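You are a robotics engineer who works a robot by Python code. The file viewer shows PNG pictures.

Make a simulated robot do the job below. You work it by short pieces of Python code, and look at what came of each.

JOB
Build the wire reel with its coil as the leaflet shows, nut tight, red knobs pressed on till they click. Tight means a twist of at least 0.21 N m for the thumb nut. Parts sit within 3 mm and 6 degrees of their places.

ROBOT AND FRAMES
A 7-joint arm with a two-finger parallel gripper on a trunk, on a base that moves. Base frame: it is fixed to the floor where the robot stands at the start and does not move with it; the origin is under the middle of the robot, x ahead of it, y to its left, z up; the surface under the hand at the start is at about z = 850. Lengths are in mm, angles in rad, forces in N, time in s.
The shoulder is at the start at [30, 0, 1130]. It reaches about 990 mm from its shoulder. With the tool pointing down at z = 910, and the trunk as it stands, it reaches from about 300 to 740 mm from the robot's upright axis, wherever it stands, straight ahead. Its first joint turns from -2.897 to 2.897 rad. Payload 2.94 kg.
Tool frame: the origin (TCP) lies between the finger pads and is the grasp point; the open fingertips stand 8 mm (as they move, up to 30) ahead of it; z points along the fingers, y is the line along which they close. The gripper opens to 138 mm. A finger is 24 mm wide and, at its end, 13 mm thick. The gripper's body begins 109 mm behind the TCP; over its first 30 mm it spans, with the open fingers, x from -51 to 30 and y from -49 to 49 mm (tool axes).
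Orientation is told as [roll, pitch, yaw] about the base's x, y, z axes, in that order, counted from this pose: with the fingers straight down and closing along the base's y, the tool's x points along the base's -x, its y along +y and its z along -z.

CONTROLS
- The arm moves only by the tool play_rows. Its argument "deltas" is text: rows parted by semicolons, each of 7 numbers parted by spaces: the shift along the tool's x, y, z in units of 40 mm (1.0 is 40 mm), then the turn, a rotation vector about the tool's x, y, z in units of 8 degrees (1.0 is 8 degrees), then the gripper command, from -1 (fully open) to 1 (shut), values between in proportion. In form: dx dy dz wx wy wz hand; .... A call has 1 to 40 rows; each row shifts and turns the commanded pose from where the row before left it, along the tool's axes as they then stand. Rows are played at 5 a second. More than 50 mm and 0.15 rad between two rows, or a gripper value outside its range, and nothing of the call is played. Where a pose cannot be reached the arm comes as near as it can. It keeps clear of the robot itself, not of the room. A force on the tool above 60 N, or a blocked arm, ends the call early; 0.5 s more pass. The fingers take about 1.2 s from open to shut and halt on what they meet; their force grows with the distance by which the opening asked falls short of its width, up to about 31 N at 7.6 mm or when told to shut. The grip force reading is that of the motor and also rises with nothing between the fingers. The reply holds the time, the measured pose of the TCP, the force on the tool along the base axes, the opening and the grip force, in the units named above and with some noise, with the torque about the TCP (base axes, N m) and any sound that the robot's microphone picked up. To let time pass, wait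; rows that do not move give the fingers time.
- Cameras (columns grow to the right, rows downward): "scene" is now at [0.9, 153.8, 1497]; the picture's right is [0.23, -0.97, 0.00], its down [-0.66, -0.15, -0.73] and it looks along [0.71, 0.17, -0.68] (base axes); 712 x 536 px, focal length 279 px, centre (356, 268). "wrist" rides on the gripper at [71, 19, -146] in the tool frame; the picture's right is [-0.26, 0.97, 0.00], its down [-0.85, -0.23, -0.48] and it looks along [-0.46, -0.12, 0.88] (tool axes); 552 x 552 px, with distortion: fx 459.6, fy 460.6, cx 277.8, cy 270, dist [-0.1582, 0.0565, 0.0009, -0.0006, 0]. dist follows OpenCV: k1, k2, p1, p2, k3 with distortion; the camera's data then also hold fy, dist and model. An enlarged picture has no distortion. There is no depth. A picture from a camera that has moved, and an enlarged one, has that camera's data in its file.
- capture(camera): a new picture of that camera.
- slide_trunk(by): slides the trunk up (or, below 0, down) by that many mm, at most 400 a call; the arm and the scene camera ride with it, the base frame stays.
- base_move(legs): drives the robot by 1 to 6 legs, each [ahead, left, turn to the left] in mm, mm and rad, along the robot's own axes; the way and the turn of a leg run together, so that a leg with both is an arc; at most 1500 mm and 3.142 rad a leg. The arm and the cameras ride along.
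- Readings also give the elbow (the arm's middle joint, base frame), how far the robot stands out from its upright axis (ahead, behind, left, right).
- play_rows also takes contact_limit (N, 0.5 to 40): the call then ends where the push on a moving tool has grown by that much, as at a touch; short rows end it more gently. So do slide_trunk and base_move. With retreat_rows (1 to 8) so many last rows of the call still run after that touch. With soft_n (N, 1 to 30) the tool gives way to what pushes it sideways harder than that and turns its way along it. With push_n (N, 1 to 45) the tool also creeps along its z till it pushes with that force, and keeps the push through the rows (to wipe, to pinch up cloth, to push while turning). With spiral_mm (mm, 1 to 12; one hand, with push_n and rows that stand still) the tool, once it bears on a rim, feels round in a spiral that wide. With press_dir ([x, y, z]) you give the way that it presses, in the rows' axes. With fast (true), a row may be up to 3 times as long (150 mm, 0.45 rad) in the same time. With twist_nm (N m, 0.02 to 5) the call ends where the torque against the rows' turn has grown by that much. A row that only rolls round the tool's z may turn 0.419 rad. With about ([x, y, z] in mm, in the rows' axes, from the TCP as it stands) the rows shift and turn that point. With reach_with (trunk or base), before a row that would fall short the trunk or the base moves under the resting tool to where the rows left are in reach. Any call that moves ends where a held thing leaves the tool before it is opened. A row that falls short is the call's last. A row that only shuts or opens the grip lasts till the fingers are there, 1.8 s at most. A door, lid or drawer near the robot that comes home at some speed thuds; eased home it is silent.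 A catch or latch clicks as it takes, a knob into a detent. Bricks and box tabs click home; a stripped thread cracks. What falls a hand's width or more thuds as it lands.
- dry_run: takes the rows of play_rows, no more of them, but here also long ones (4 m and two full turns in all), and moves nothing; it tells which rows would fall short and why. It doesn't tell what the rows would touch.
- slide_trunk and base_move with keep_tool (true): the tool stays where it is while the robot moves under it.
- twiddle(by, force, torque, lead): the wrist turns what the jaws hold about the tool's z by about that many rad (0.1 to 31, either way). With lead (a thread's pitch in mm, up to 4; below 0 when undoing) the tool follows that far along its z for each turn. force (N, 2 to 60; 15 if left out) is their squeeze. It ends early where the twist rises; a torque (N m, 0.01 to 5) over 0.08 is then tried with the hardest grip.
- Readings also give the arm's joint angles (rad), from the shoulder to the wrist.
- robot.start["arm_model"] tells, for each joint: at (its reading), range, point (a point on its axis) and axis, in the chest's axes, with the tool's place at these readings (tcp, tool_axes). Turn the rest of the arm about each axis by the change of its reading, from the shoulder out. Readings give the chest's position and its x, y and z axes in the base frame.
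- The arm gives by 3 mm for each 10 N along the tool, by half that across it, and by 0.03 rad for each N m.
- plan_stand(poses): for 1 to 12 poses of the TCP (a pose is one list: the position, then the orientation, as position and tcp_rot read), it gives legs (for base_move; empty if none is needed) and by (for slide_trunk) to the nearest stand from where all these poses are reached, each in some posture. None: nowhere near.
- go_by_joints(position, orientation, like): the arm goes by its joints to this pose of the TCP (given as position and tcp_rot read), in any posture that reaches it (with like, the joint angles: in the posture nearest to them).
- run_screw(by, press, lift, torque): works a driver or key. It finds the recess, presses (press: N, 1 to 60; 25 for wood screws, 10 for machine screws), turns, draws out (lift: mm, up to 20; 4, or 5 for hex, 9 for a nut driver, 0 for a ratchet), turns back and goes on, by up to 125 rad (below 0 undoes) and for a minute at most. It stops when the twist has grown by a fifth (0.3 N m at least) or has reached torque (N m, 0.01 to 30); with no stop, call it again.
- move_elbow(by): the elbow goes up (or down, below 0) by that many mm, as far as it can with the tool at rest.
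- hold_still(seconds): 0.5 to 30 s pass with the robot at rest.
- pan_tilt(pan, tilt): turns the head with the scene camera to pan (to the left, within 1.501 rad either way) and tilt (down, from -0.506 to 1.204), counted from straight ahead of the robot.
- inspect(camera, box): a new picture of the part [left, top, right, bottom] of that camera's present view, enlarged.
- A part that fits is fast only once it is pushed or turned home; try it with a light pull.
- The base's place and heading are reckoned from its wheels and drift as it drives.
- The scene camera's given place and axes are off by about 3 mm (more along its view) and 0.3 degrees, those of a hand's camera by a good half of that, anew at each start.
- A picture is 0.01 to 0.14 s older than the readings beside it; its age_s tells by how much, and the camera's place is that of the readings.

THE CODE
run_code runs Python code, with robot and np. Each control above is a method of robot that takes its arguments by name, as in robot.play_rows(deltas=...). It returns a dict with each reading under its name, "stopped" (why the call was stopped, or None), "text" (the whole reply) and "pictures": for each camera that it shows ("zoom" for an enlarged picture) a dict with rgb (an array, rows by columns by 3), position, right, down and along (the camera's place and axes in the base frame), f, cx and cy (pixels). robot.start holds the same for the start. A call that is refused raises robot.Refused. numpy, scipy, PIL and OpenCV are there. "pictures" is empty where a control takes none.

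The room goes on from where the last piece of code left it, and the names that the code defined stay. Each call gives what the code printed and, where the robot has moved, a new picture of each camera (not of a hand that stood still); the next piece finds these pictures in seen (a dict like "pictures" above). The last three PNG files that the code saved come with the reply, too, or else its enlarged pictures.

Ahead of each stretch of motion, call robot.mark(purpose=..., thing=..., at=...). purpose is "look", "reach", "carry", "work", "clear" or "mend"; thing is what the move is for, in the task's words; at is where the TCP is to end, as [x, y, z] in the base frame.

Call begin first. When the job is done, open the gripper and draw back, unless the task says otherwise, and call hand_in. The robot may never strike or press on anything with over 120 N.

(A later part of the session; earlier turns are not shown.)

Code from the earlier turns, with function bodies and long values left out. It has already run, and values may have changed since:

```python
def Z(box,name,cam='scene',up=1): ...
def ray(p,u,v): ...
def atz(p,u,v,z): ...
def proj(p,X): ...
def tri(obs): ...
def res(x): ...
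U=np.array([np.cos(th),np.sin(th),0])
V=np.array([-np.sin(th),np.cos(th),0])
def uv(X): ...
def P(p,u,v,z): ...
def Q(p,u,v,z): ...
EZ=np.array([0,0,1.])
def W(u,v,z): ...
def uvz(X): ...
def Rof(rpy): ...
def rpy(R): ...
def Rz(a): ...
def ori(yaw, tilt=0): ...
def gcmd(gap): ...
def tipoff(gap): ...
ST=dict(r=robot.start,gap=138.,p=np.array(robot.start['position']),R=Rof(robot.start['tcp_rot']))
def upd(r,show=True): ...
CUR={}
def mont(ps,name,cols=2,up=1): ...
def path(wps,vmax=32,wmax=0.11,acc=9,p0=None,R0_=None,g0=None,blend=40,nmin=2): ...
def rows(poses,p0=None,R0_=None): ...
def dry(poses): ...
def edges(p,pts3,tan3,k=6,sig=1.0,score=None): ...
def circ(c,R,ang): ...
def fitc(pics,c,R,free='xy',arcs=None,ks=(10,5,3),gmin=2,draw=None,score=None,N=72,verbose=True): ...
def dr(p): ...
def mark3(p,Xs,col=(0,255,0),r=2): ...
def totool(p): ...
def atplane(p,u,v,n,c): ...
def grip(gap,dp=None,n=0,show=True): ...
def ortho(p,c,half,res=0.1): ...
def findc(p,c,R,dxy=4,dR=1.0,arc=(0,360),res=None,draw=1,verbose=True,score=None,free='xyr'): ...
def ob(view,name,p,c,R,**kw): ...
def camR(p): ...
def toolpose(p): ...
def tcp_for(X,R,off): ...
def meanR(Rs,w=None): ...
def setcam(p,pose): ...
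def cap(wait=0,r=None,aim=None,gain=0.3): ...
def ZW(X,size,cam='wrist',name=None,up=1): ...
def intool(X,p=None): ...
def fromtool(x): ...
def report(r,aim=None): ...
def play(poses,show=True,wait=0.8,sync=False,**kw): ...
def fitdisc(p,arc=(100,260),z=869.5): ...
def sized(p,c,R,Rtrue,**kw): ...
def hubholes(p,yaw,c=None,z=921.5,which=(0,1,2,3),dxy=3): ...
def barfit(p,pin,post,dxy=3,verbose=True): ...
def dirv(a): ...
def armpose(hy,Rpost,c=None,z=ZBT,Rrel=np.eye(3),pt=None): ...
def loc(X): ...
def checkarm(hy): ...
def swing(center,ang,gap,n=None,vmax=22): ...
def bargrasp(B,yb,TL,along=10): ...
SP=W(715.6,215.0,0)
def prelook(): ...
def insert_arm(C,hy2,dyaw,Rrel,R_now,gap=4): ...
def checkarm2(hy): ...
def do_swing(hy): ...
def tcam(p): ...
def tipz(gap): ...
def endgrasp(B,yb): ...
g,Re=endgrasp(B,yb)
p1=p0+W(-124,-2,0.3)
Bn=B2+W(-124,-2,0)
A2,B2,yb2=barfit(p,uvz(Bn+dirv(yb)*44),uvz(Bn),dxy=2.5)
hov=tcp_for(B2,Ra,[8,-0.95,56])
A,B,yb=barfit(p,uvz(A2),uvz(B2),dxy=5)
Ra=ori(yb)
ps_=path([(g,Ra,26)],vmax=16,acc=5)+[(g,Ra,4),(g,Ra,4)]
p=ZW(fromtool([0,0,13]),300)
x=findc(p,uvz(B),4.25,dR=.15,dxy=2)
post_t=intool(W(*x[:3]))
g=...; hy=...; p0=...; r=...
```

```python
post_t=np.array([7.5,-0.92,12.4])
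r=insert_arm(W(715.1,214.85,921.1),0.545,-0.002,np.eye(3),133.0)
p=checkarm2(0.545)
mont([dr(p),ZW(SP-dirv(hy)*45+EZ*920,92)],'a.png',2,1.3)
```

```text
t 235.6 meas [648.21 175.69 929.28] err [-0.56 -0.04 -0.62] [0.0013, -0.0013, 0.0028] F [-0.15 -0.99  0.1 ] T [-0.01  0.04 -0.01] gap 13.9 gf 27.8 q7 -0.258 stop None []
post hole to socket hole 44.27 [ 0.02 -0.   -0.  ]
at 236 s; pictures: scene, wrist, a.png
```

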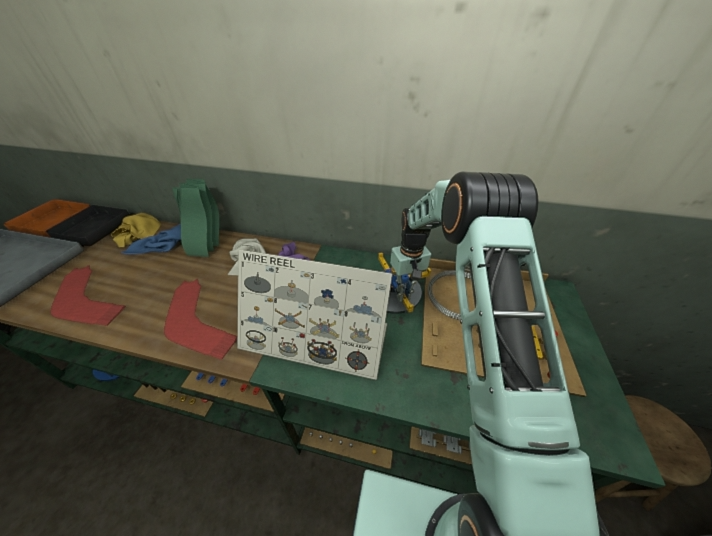

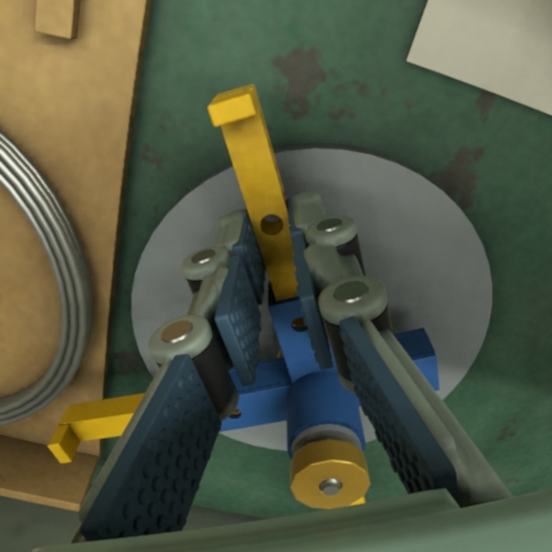

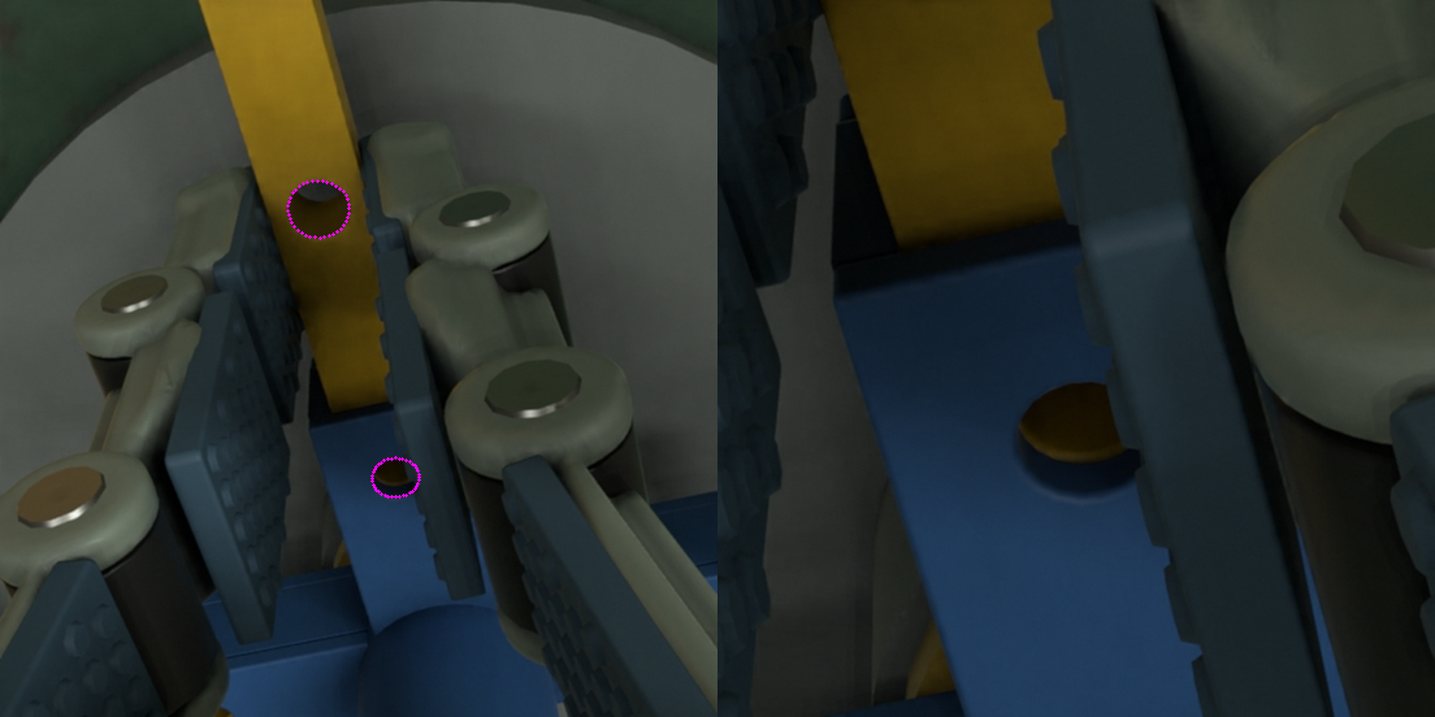

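```python
e=dirv(0.545);pA=ST['p'].copy();p1=pA+e*1.3
cen=pA+ST['R']@(post_t-[0.45,-0.95,0])+e*86.4;print(uvz(cen))
ST['p']=p1;ps_=[(p1,ST['R'],4)]+swing(cen,np.pi/2-0.02,4);ST['p']=pA
robot.mark(purpose='work',thing='hub',at=ps_[-1][0].tolist())
dry(ps_);r=play(ps_)
p=checkarm2(0.525+np.pi/2);mont([dr(p)],'a.png',1,1.2)
```

```text
[716.46 216.87 917.31]
16 every row is in reach
t 239.2 meas [756.09 147.92 929.59] err [ 0.5  -1.41 -0.13] [-0.0029, -0.0028, -0.0002] F [-1.75 -2.45 -1.  ] T [-0.09  0.05  0.16] gap 13.9 gf 27.8 q7 -1.824 stop None []
post hole to socket hole 43.75 [-0.13  0.07 -0.  ]
at 239 s; pictures: scene, wrist, a.png
```

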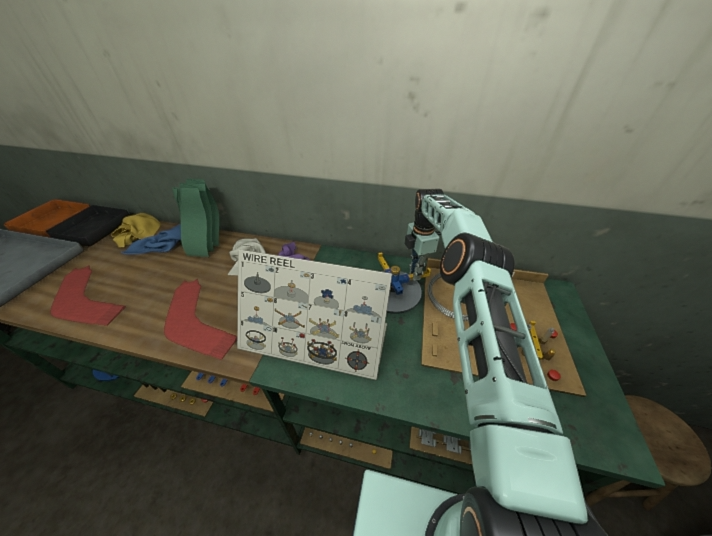

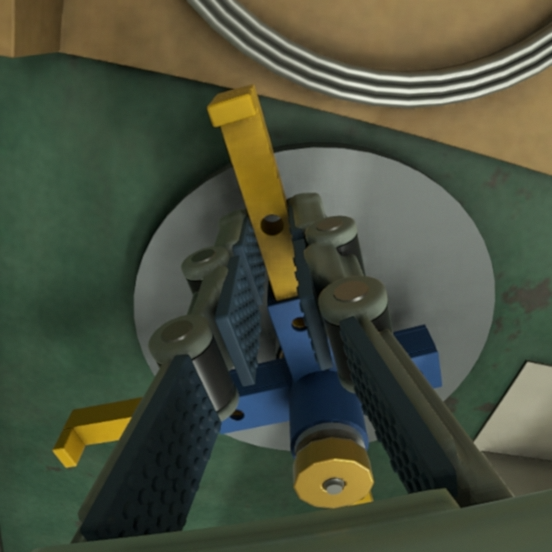

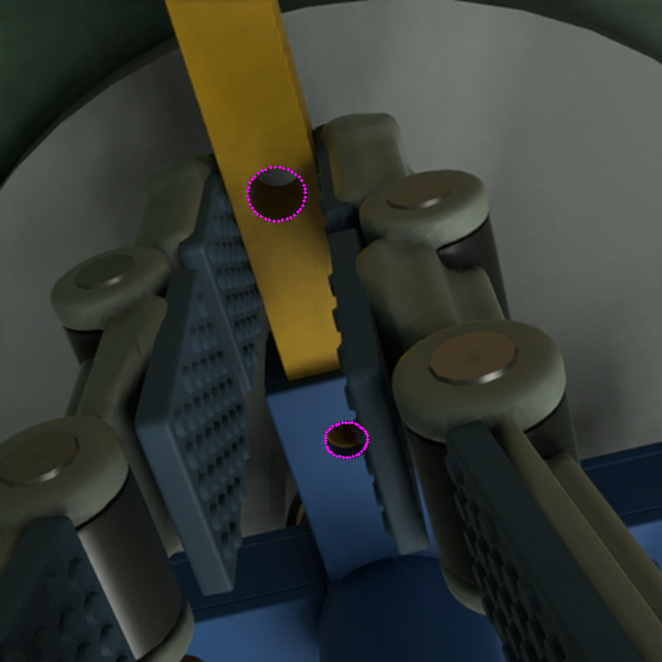

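```python
p0=ST['p'].copy();R_=ST['R']
B=W(612.6,-225.4,879);yb=np.pi+0.0125;Ra=ori(yb)
g=tcp_for(B,Ra,[-29.5,-0.95,12.7]);hov=g+EZ*75
pq=p0+W(-0.3,-0.6,0)
ps_=path([(pq+W(-3,-3,50),R_,28),(W(690,-30,1000),ori(2.5),26),(hov+W(5,25,20),ori(3.05),26),(hov,Ra,26)],vmax=30,wmax=.13,acc=8,blend=25,p0=pq,g0=28)
ps_=[(pq,R_,18),(pq,R_,28)]+ps_
t=dry(ps_+path([(g,None,None)],p0=hov,R0_=Ra))
if 'every row' in t:
    robot.mark(purpose='clear',thing='arm',at=(p0+EZ*50).tolist())
    r=play(ps_[:2],wait=0,show=False)
    robot.mark(purpose='reach',thing='arm',at=g.tolist())
    r=play(ps_[2:]);print(r['joint angles'],uvz(r['elbow']))
    V27=dict(full=CUR['wrist']);V27['a']=ZW(B,260)
    A,B,yb=barfit(V27['a'],uvz(B+dirv(yb)*44),uvz(B),dxy=4)
    mont([dr(V27['a'])],'a.png',1,1.3)
```

```text
25 every row is in reach
t 244.5 meas [ 641.86 -226.21  967.8 ] err [-0.25 -0.23  1.1 ] [-0.0045, 0.0021, -0.0042] F [ 0.46  0.61 -0.7 ] T [ 0.   -0.03  0.01] gap 26.4 gf 0.1 q7 -3.009 stop None []
[0.96, 1.346, 1.234, 1.162, -1.227, 1.365, -3.009] [ 293.32 -242.06 1301.  ]
pin [ 570.28 -224.21  879.      3.57] post [ 614.15 -223.43  879.      4.2 ] L 43.87 yaw -3.1240 | scaled pin [ 569.87 -224.15  878.32] post [ 613.86 -223.37  878.32]
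at 244 s; pictures: scene, wrist, a.png
```

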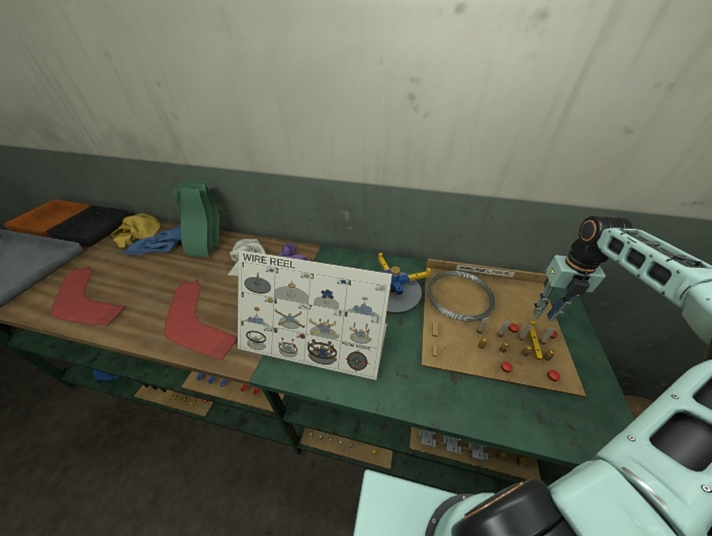

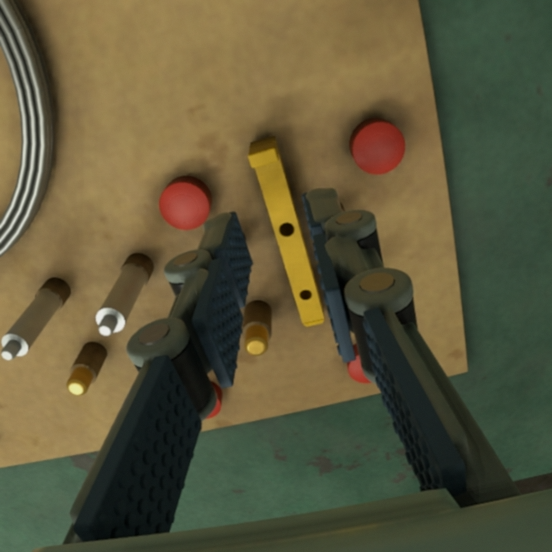

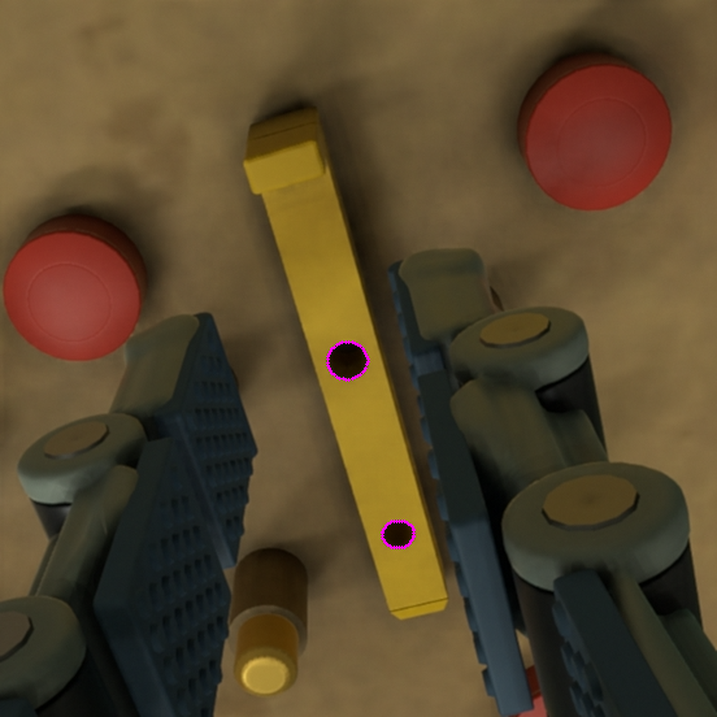

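```python
Ra=ori(yb);g=tcp_for(B+EZ*0.4,Ra,[-29.5,-0.95,12.7])
ps_=path([(g+EZ*45,Ra,25),(g,Ra,24)],vmax=18,acc=5,blend=8)+[(g,Ra,4),(g,Ra,4)];dry(ps_)
r=play(ps_);print(r['joint angles'])
p=ZW(fromtool([-20,0,13]),300)
x=findc(p,uvz(B+EZ*0.4),4.25,dR=.1,dxy=2,arc=(-10,190),free='xy');post_t=intool(W(*x[:3]));print(post_t)
mont([dr(p)],'a.png',1,1.3)
```

```text
9 every row is in reach
t 247.0 meas [ 643.24 -222.28  891.23] err [-0.14  1.52 -0.18] [-0.0017, -0.003, -0.005] F [-0.27 -0.01 -0.4 ] T [0.   0.01 0.01] gap 14.1 gf 26.1 q7 -3.004 stop None []
[0.939, 1.445, 1.169, 1.15, -1.283, 1.26, -3.004]
fit [ 612.93 -222.79  878.72    4.15] med res 0.12 n 72
[-30.4   -1.06  12.62]
at 247 s; pictures: scene, wrist, a.png
```

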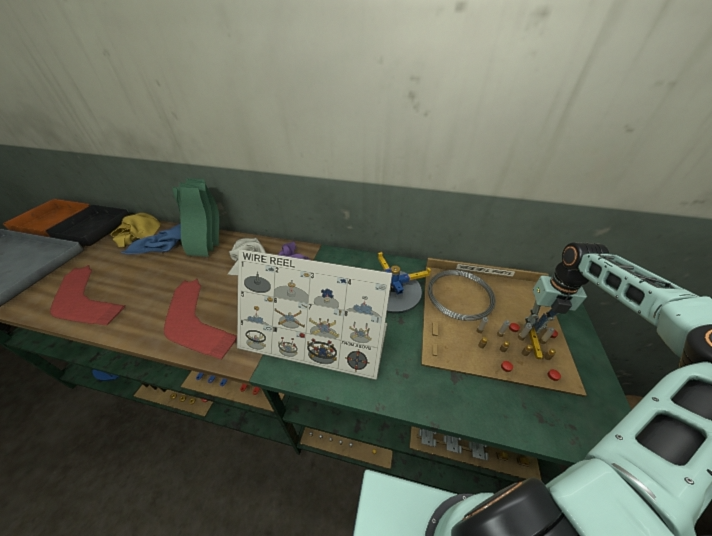

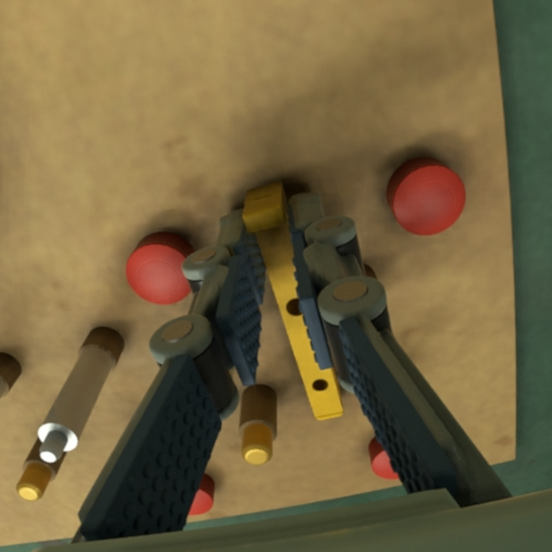

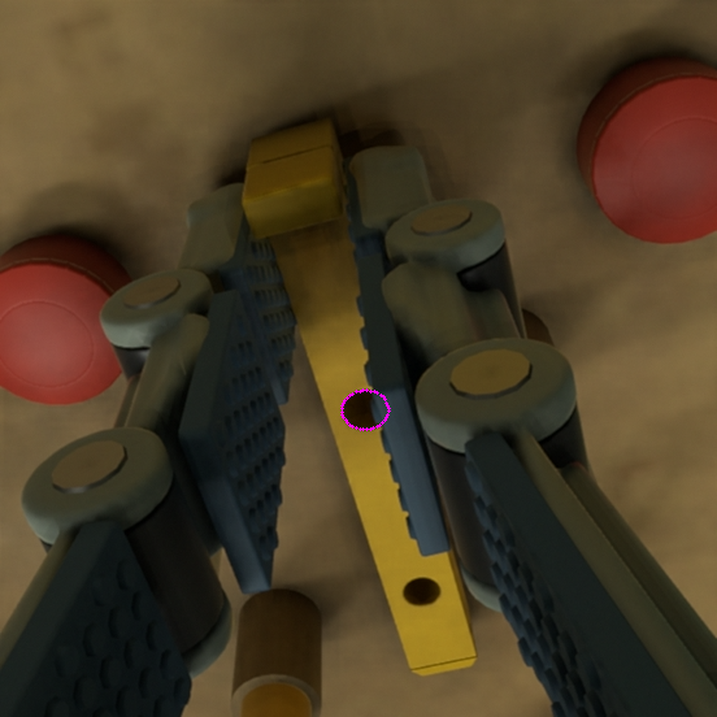

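```python
x2=findc(p,uvz(fromtool(post_t-[44,0,0])),3.6,dR=.15,dxy=2);pin_t=intool(W(*x2[:3]));print(pin_t)
hy=0.53;g,Ri=armpose(hy,86+37.5+10,z=917.7)
robot.mark(purpose='carry',thing='arm',at=armpose(hy,86)[0].tolist())
p0=ST['p'].copy()
ps_=path([(p0+W(0,0,60),Ra,4),(p0+W(0,8,92),ori(3.05),4),(W(600,-60,990),ori(1.7),None),(g+W(-6,-22,35),ori(0.62),None),(g,Ri,None)],vmax=30,wmax=.13,acc=7,blend=20)
dry(ps_);r=play(ps_);print(r['joint angles'])
Vx=prelook();Vx['h']=ZW(SP-dirv(hy)*50+EZ*921,220);V28=Vx
cd=fitdisc(Vx['d'],arc=(100,160))
xh=findc(Vx['m'],uvz(SP-dirv(hy)*42+EZ*921.3),3.6,dR=.15,dxy=3)
x2=findc(Vx['h'],uvz(fromtool(pin_t)),3.6,dR=.15,dxy=2);print(intool(W(*x2[:3])))
mont([dr(V28['m']),dr(V28['h']),dr(V28['d'])],'a.png',3)
```

```text
fit [ 568.66 -223.87  878.68    3.62] med res 0.07 n 72
[-74.68  -0.68  12.62]
27 every row is in reach
t 252.8 meas [574.48 134.48 930.02] err [ 0.83  1.42 -0.3 ] [-0.0012, 0.0028, 0.0027] F [ 0.    0.82 -0.2 ] T [-0.03  0.03 -0.01] gap 14.1 gf 26.3 q7 0.37 stop None []
[0.428, 1.045, 0.908, 1.693, -1.004, 0.942, 0.37]
disc [715.89 213.5  869.5  100.24] scaled [715.45 213.3  869.92]
fit [679.72 192.33 921.3    3.64] med res 0.14 n 72
fit [638.61 170.7  917.54   3.64] med res 0.09 n 72
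[-74.65  -0.66  12.62]
at 253 s; pictures: scene, wrist, a.png
```

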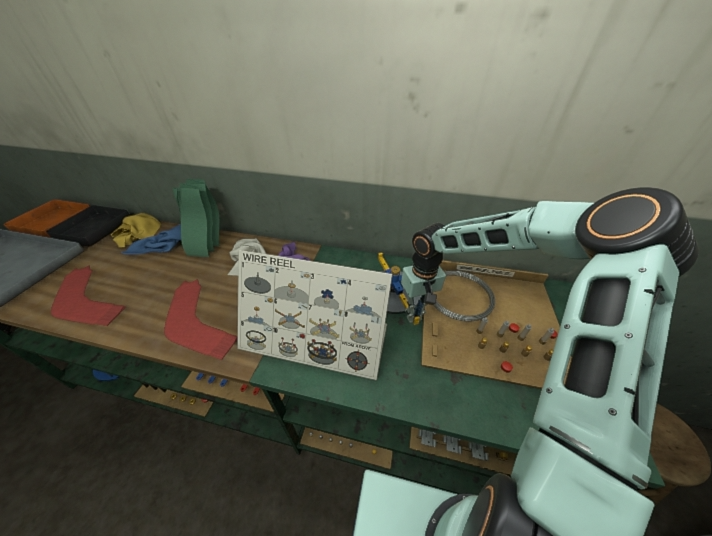

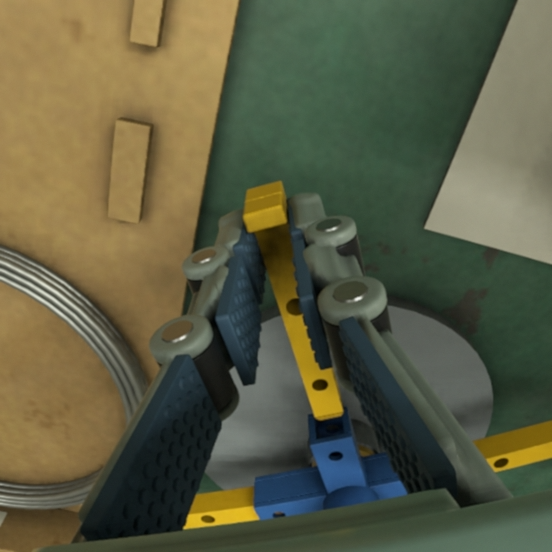

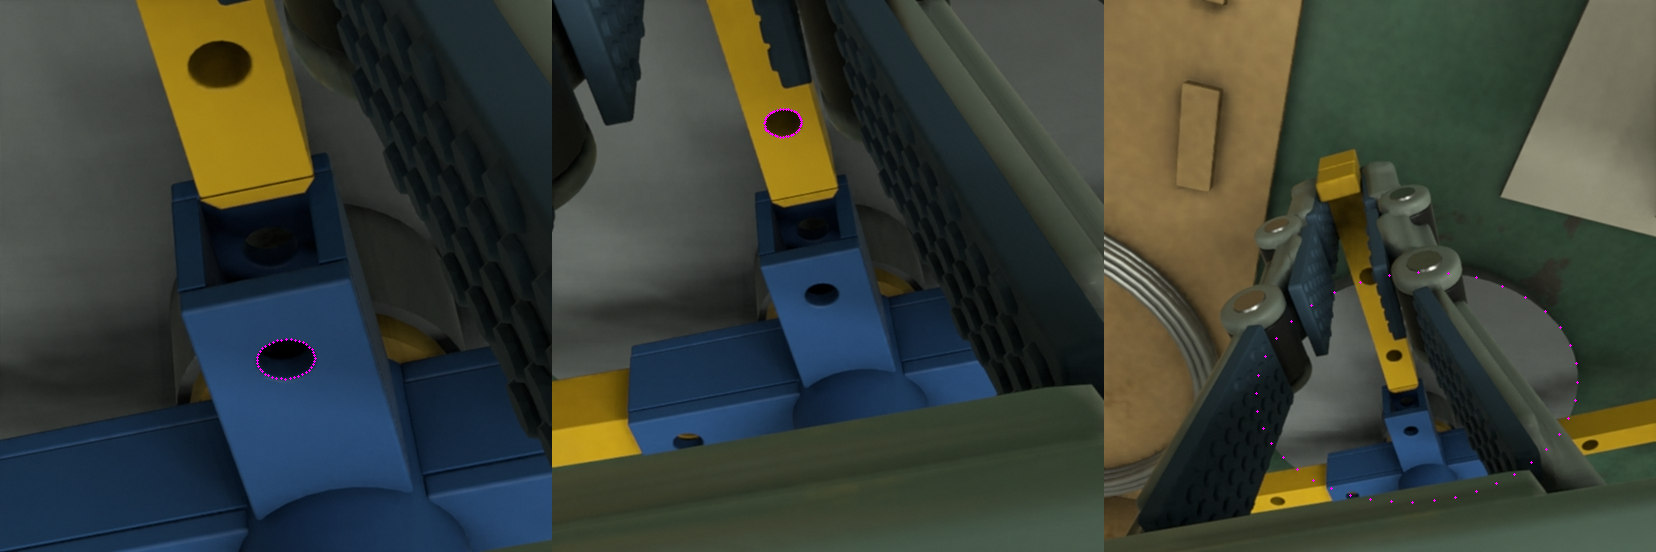

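```python
c0=W(715.6,213.3,0);Pq={}
for k in(1,3):
    X=c0+dirv(hy+k*np.pi/2)*86+EZ*917.7;p=ZW(X,92);Pq[k]=(p,findc(p,uvz(X),4.25,dR=.2,dxy=4))
d=Pq[1][1]-Pq[3][1];hy2=np.arctan2(d[1],d[0])-np.pi/2;cm=(Pq[1][1]+Pq[3][1])/2;print('span',np.hypot(*d[:2]),'yaw',hy2,'mid',cm)
Hf=W(*xh[:3]);print('centre from front hole',uvz(Hf+dirv(hy2)*42))
C=(Hf+dirv(hy2)*42);e=dirv(hy2);n=np.cross(EZ,e)
print('post',loc(fromtool(post_t)),'pin',loc(fromtool(pin_t)))
mont([dr(Pq[1][0]),dr(Pq[3][0]),ZW(SP-dirv(hy)*60+EZ*910,50,'scene')],'a.png',3)
```

```text
fit [669.62 286.56 917.7    4.19] med res 0.43 n 72
fit [758.64 140.28 917.7    4.14] med res 0.49 n 72
span 171.23538663917688 yaw 0.5467065552420585 mid [714.13 213.42 917.7    4.17]
centre from front hole [715.59 214.17 921.3 ]
post [-132.62    3.2    -3.72] pin [-88.34   2.87  -3.76]
at 253 s; pictures: none, as the robot has not moved
```

```python
p=V28['m']
for a,b in(((182,309),(252,515)),((349,282),(412,492))):
    d2=uvz(atz(p,*b,921.3)-atz(p,*a,921.3));print(np.arctan2(d2[1],d2[0]))
mid=(atz(p,182,309,921.3)+atz(p,349,282,921.3))/2;print(uvz(mid),np.linalg.norm(atz(p,182,309,921.3)-atz(p,349,282,921.3)))
post_t=np.array([-30.4,-0.95,12.62])
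def insert_arm(C,hy2,dyaw,Rrel,R_now,gap=4,end=84.0):
    ds=[d for d in np.r_[R_now-3,R_now-7,R_now-10.5,R_now-14,R_now-17.5,np.arange(R_now-22,91,-5),89.5,87.5,85.5,end]]
    ps=[]
    for d in ds:
        R=ori(hy2-dyaw)@Rrel;X=C*[1,1,0]-dirv(hy2)*d+EZ*(C[2]-3.6);ps.append((tcp_for(X,R,post_t),R,gap))
    robot.mark(purpose='work',thing='arm',at=ps[-1][0].tolist())
    return play(ps,contact_limit=7)
r=insert_arm(W(715.3,213.7,921.4),0.541,0.005,np.eye(3),132.6)
p=ZW(SP-dirv(hy)*45+EZ*920,92)
Vx=dict(full=CUR['wrist']);Vx['h']=ZW(SP+EZ*921,260);hubholes(Vx['h'],0.54,which=(2,3))
mont([p,dr(Vx['h'])],'a.png',2,1.3)
```

```text
0.5305411174086428
0.5475755518008502
[669.54 186.22 921.3 ] 20.79116256659263
t 255.8 meas [615.67 155.56 930.67] err [-1.01 -0.17  0.25] [-0.0041, 0.0043, -0.001] F [ 0.05  0.61 -2.4 ] T [-0.13  0.21  0.02] gap 14.1 gf 26.5 q7 0.297 stop None []
hub c [717.06 215.25] R 41.86 yaw 0.5495 res 0.00 scaled [717.65 215.52 920.97]
at 256 s; pictures: scene, wrist, a.png
```

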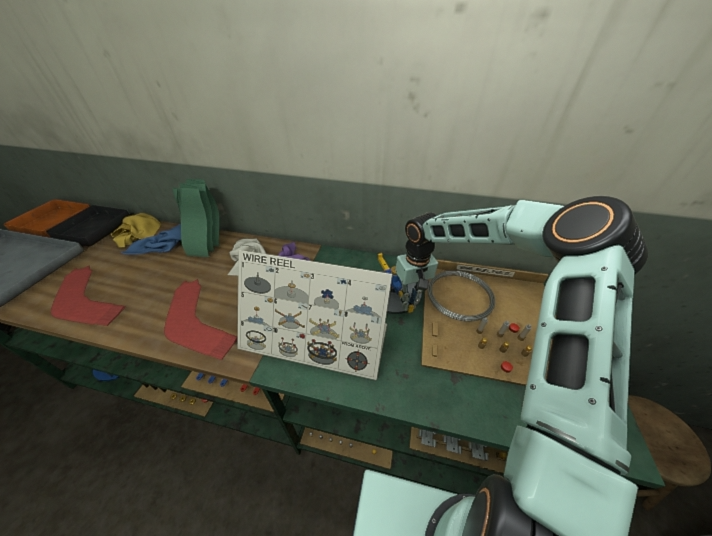

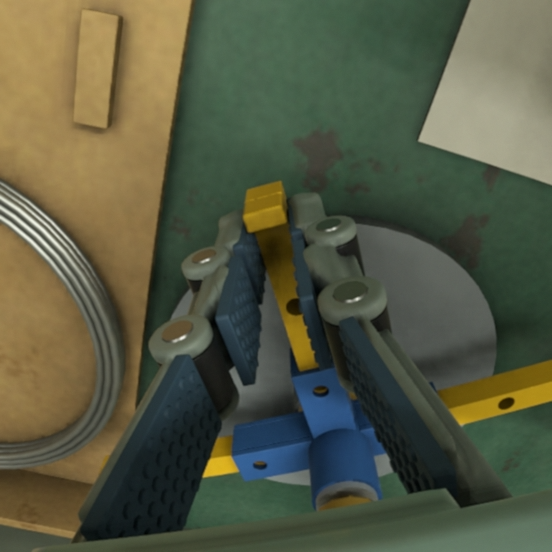

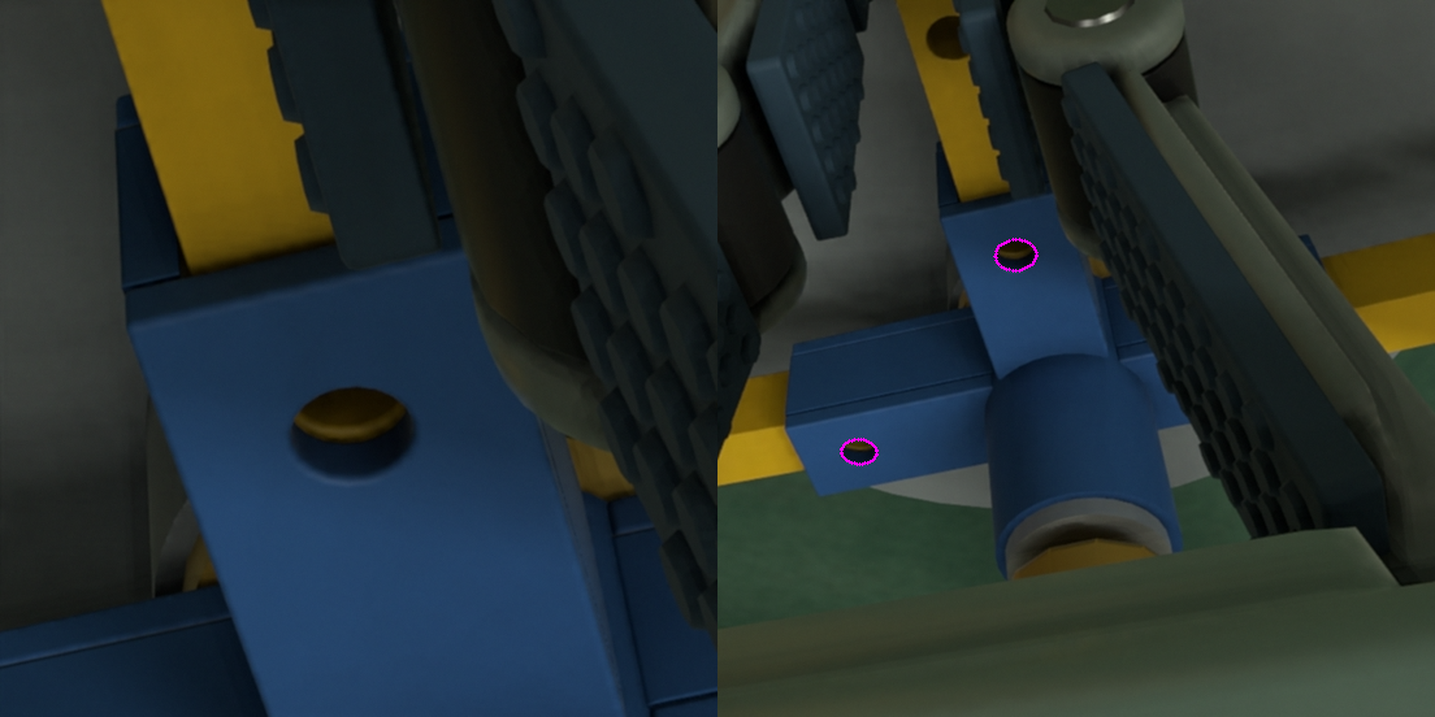

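```python
p0=ST['p'].copy();e=dirv(0.546)
r=play([(p0+e*d-EZ*z,ST['R'],4) for d,z in((0.8,0.6),(1.8,1.1),(2.5,1.2))])
mont([ZW(SP-dirv(hy)*45+EZ*920,92)],'a.png',1,1.3)
```

```text
t 256.5 meas [616.34 155.35 929.9 ] err [-2.17 -1.63  0.61] [-0.0026, 0.0033, -0.0009] F [-4.3  -1.91 -0.1 ] T [-0.03  0.14  0.06] gap 14.1 gf 26.8 q7 0.295 stop None []
at 257 s; pictures: scene, wrist, a.png
```

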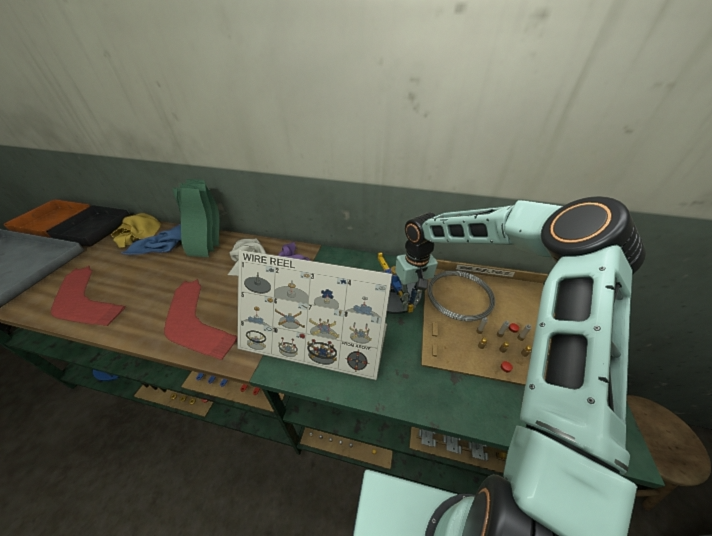

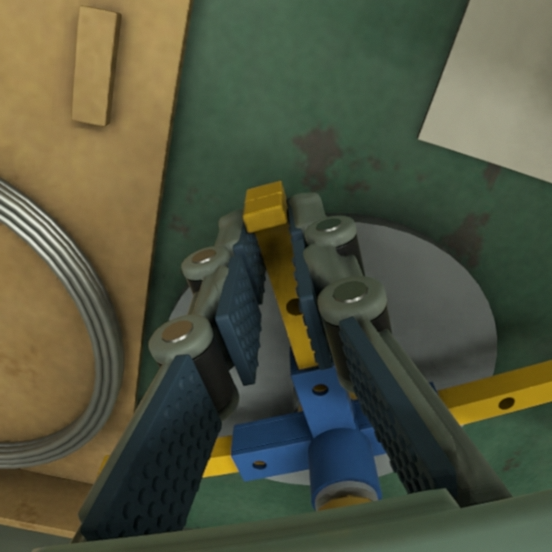

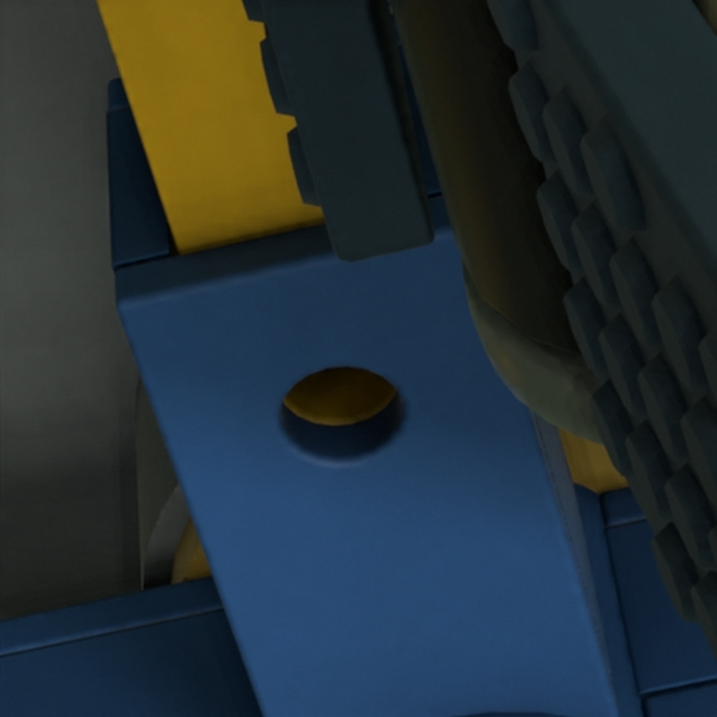

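```python
p0=ST['p'].copy();R_=ST['R'];pq=p0-e*1.8
robot.mark(purpose='clear',thing='arm',at=(p0+EZ*50).tolist())
r=play([(pq,R_,14),(pq,R_,28)],wait=0,show=False)
PINS=[W(551.2+1.8*k,-72.3-60.7*k,904) for k in range(4)]
POSTS=[W(604.7+1.8*k,-70.9-60.7*k,934) for k in range(4)]
HY=0.546
Rp=ori(0.35,0.12)
robot.mark(purpose='reach',thing='pin',at=(PINS[0]+EZ*10).tolist())
hov=tcp_for(PINS[0],Rp,[0.4,-0.95,50])
r=play(path([(pq+W(-3,-3,48),R_,28),(hov+W(0,50,30),Rp,28),(hov,Rp,28)],vmax=30,acc=8,blend=22));print(r['joint angles'])
V29=dict(full=CUR['wrist']);V29['p']=ZW(PINS[0]-EZ*12,92)
mont([V29['p'],ZW(PINS[0]-EZ*12,40,'scene')],'a.png',2,1.4)
```

```text
t 260.2 meas [545.34 -72.92 952.71] err [-0.29  0.4  -0.98] [0.0024, 0.0043, 0.0042] F [-0.05 -0.19  0.  ] T [ 0.   -0.02  0.02] gap 28.4 gf 0.1 q7 0.169 stop None []
[0.955, 0.897, 0.923, 1.913, -0.99, 0.744, 0.169]
at 260 s; pictures: scene, wrist, a.png
```

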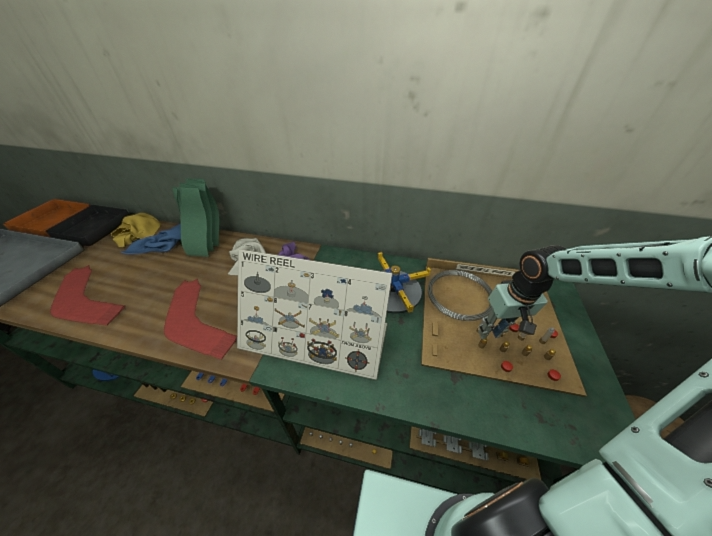

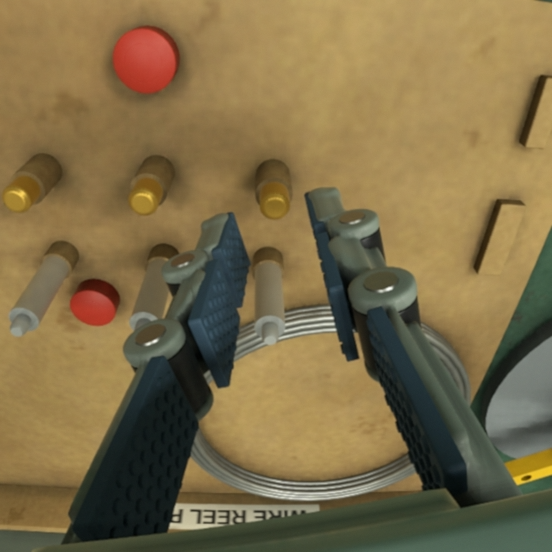

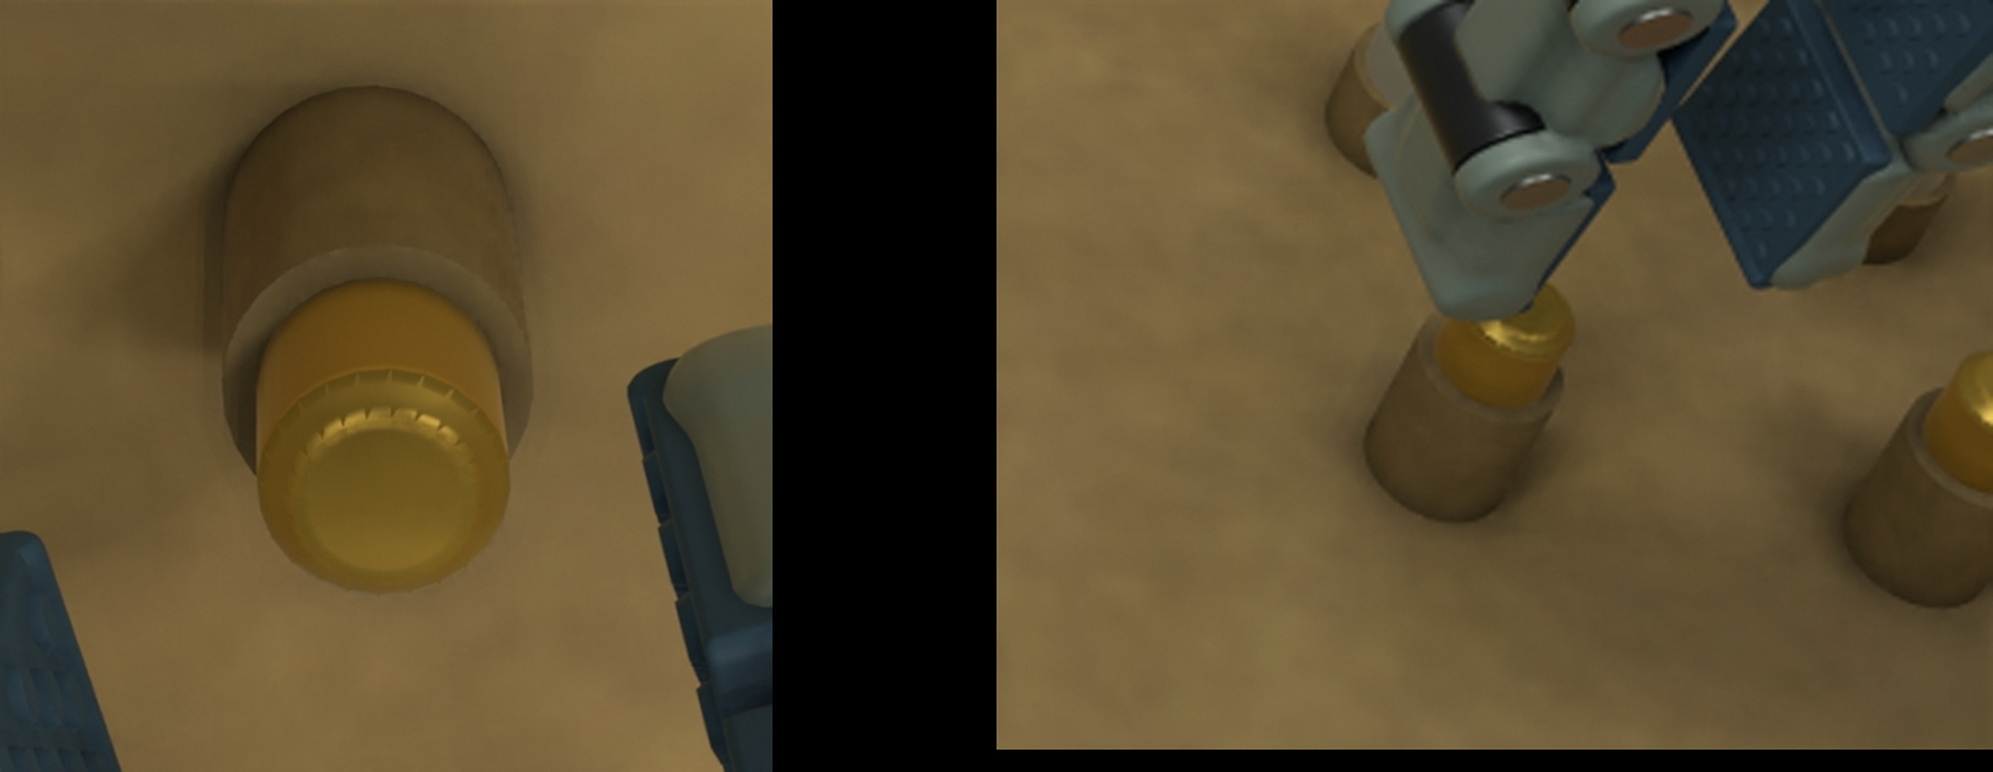

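```python
p=V29['p'];a0=np.degrees(0.35)-15
near=(a0+110,a0+250);far=(a0-80,a0+80)
def zon(p,x,c):
    o=p['position'];d=W(*x[:3])-o;t=((c[:2]-o[:2])@d[:2])/(d[:2]@d[:2]);return uvz(o+t*d),x[3]*t
xb=findc(p,uvz(atz(p,372/1.4,225/1.4,865)),9,dR=.6,dxy=1.5,arc=near);c=W(*xb[:3])
xh=findc(p,uvz(atz(p,378/1.4,385/1.4,889)),9,dR=.6,dxy=1.5,arc=near);print(zon(p,xh,c))
xl=findc(p,uvz(atz(p,379/1.4,388/1.4,889)),7,dR=.4,dxy=1.5,arc=near);print(zon(p,xl,c))
xt=findc(p,uvz(atz(p,383/1.4,482/1.4,901.5)),7,dR=.4,dxy=1.5,arc=far);print(zon(p,xt,c))
mont([dr(p)],'a.png',1,1.4)
```

```text
fit [552.46 -72.94 865.     9.06] med res 0.15 n 70
fit [552.38 -72.89 889.     9.  ] med res 0.14 n 72
(array([552.45, -72.88, 888.86]), np.float64(9.001957326274136))
fit [552.84 -72.85 889.     7.02] med res 0.27 n 68
(array([552.45, -72.9 , 889.8 ]), np.float64(6.993746129163955))
fit [551.91 -72.94 901.5    7.04] med res 0.3 n 72
(array([552.45, -72.87, 900.44]), np.float64(7.079510990444366))
at 260 s; pictures: a.png
```

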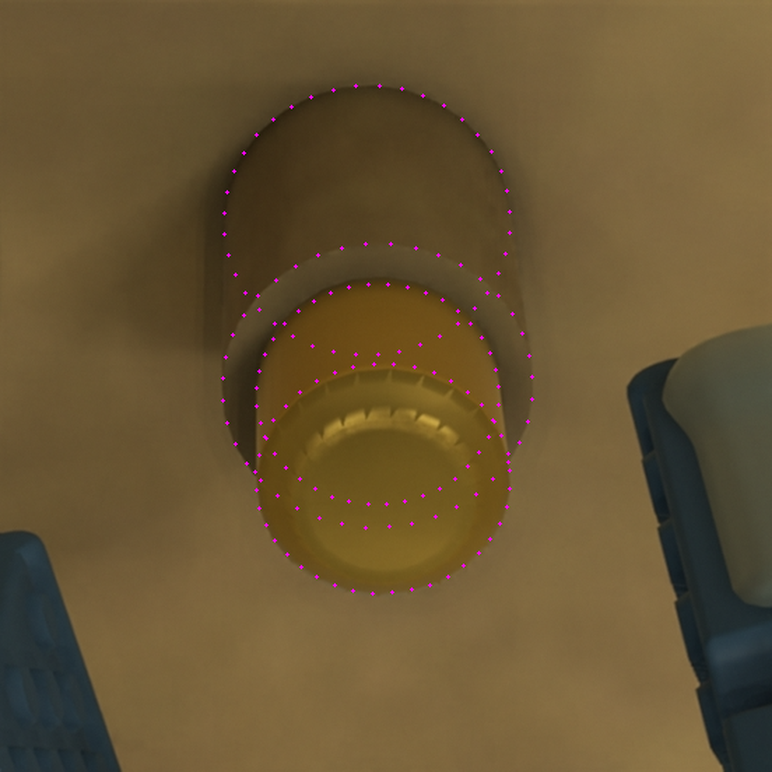

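```python
def yawof(R): x=-R[:,0];return np.arctan2(x@V,x@U)
def arcs(R):
    a0=np.degrees(yawof(R))-15;return (a0+110,a0+250),(a0-80,a0+80)
def grasp_round(axis,ztip,R,gap_open,gap_shut):
    tl=np.arcsin(np.clip(np.linalg.norm(R[:2,2]),0,1));hd=dirv(yawof(R))
    X=axis*[1,1,0]+EZ*(ztip+12*np.sin(tl))+hd*5*np.tan(tl)
    g=tcp_for(X,R,[0.45,-0.95,24.3])
    return play(path([(g,R,gap_open)],vmax=14,acc=5)+[(g,R,gap_shut),(g,R,gap_shut)])
r=grasp_round(c,890.2,Rp,23,5)
p=ZW(c*[1,1,0]+EZ*897,92);xt=findc(p,(*uvz(c)[:2],900.6),7.05,dR=.15,dxy=1.5,arc=(far[0]+35,far[1]-35),free='xy')
rim_t=intool(W(*xt[:3]));print(rim_t);dn_t=ST['view'][1].T@(-EZ)
mont([dr(p)],'a.png',1,1.4)
```

```text
t 262.4 meas [550.48 -72.5  916.34] err [0.1  0.19 0.53] [0.0029, -0.0013, -0.0019] F [-0.14  0.3  -0.22] T [ 0.   -0.03 -0.02] gap 13.4 gf 24.8 q7 0.225 stop None []
fit [552.31 -73.16 900.6    7.1 ] med res 0.31 n 70
[ 0.26 -1.16 15.45]
at 262 s; pictures: scene, wrist, a.png
```

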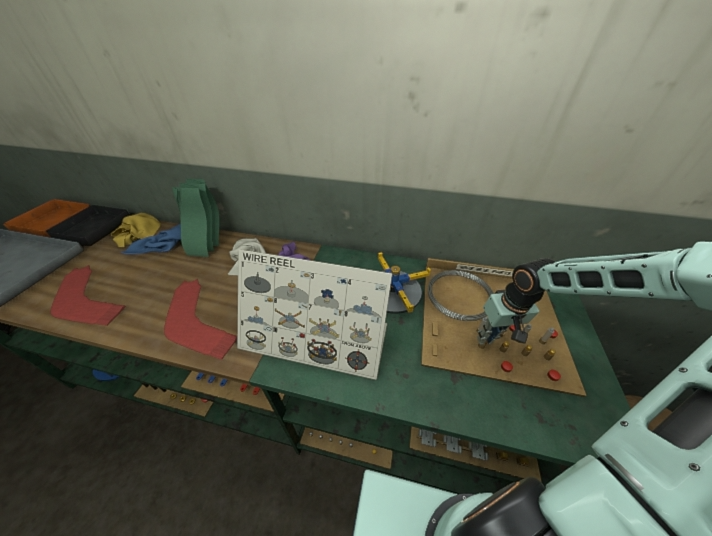

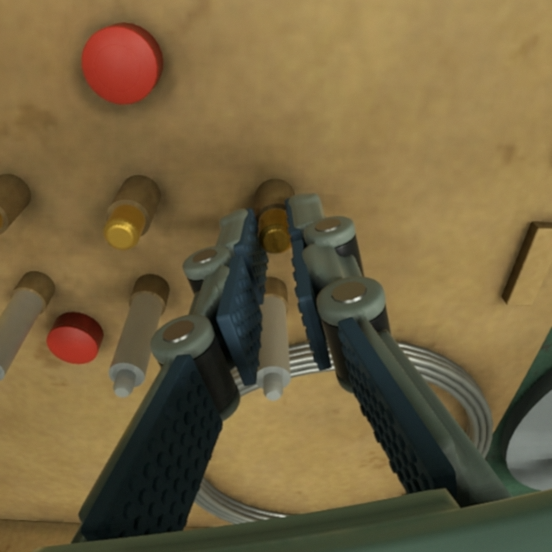

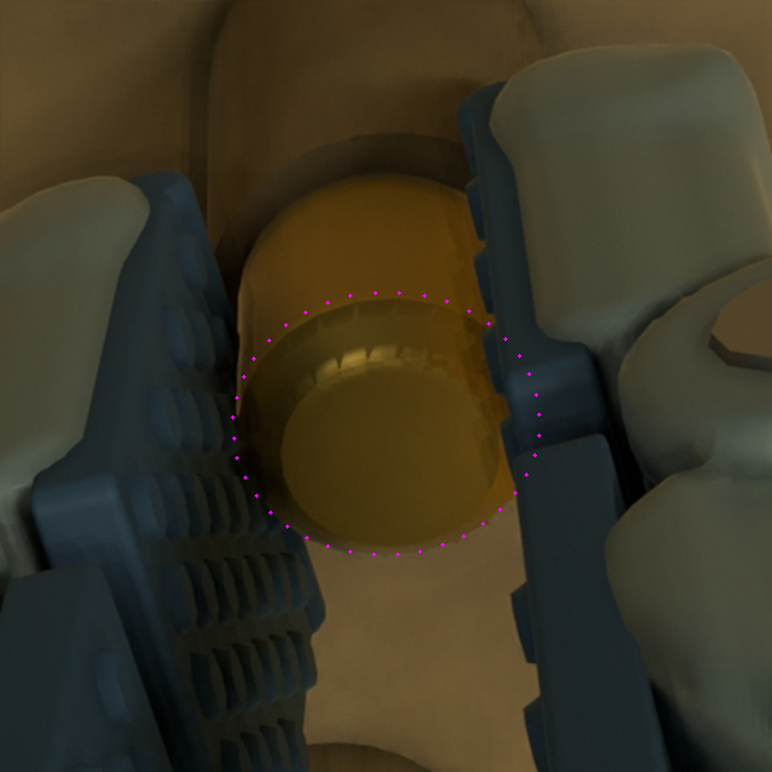

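```python
SP=W(715.5,214.8,0)
def hole(k,R=42,z=921.3): return SP+dirv(HY+k*np.pi/2)*R+EZ*z
def carry_round(Htarget,ref_t,Rg,via,lift=40,zc=1034,gap=5,back=W(0,0,0)):
    p0=ST['p'].copy();g=tcp_for(Htarget,Rg,ref_t)
    wp=[(p0+EZ*lift,ST['R'],gap)]+via+[(g*[1,1,0]+EZ*max(zc,g[2]+25)+back,Rg,None),(g,Rg,None)]
    ps=path(wp,vmax=32,wmax=.13,acc=7,blend=18);t=dry(ps);assert 'every row' in t
    return play(ps)
robot.mark(purpose='carry',thing='pin',at=(hole(0)+EZ*27).tolist())
r=carry_round(hole(0)+EZ*(11.6+23+5),rim_t,Rp,[(W(600,20,1015),Rp,None),(W(715,170,1036),None,None)])
print(r['joint angles'])
V30=dict(full=CUR['wrist']);V30['p']=ZW(hole(0)+EZ*15,110)
mont([V30['p'],ZW(hole(0)+EZ*15,45,'scene')],'a.png',2,1.4)
```

```text
19 every row is in reach
t 266.6 meas [750.11 236.6  976.59] err [ 0.61 -0.56  0.31] [0.0027, -0.0013, -0.0032] F [ 0.1  -0.02  1.  ] T [ 0.01 -0.03 -0.03] gap 13.4 gf 24.8 q7 0.246 stop None []
[0.005, 1.297, 0.876, 0.764, -0.894, 1.218, 0.246]
at 267 s; pictures: scene, wrist, a.png
```

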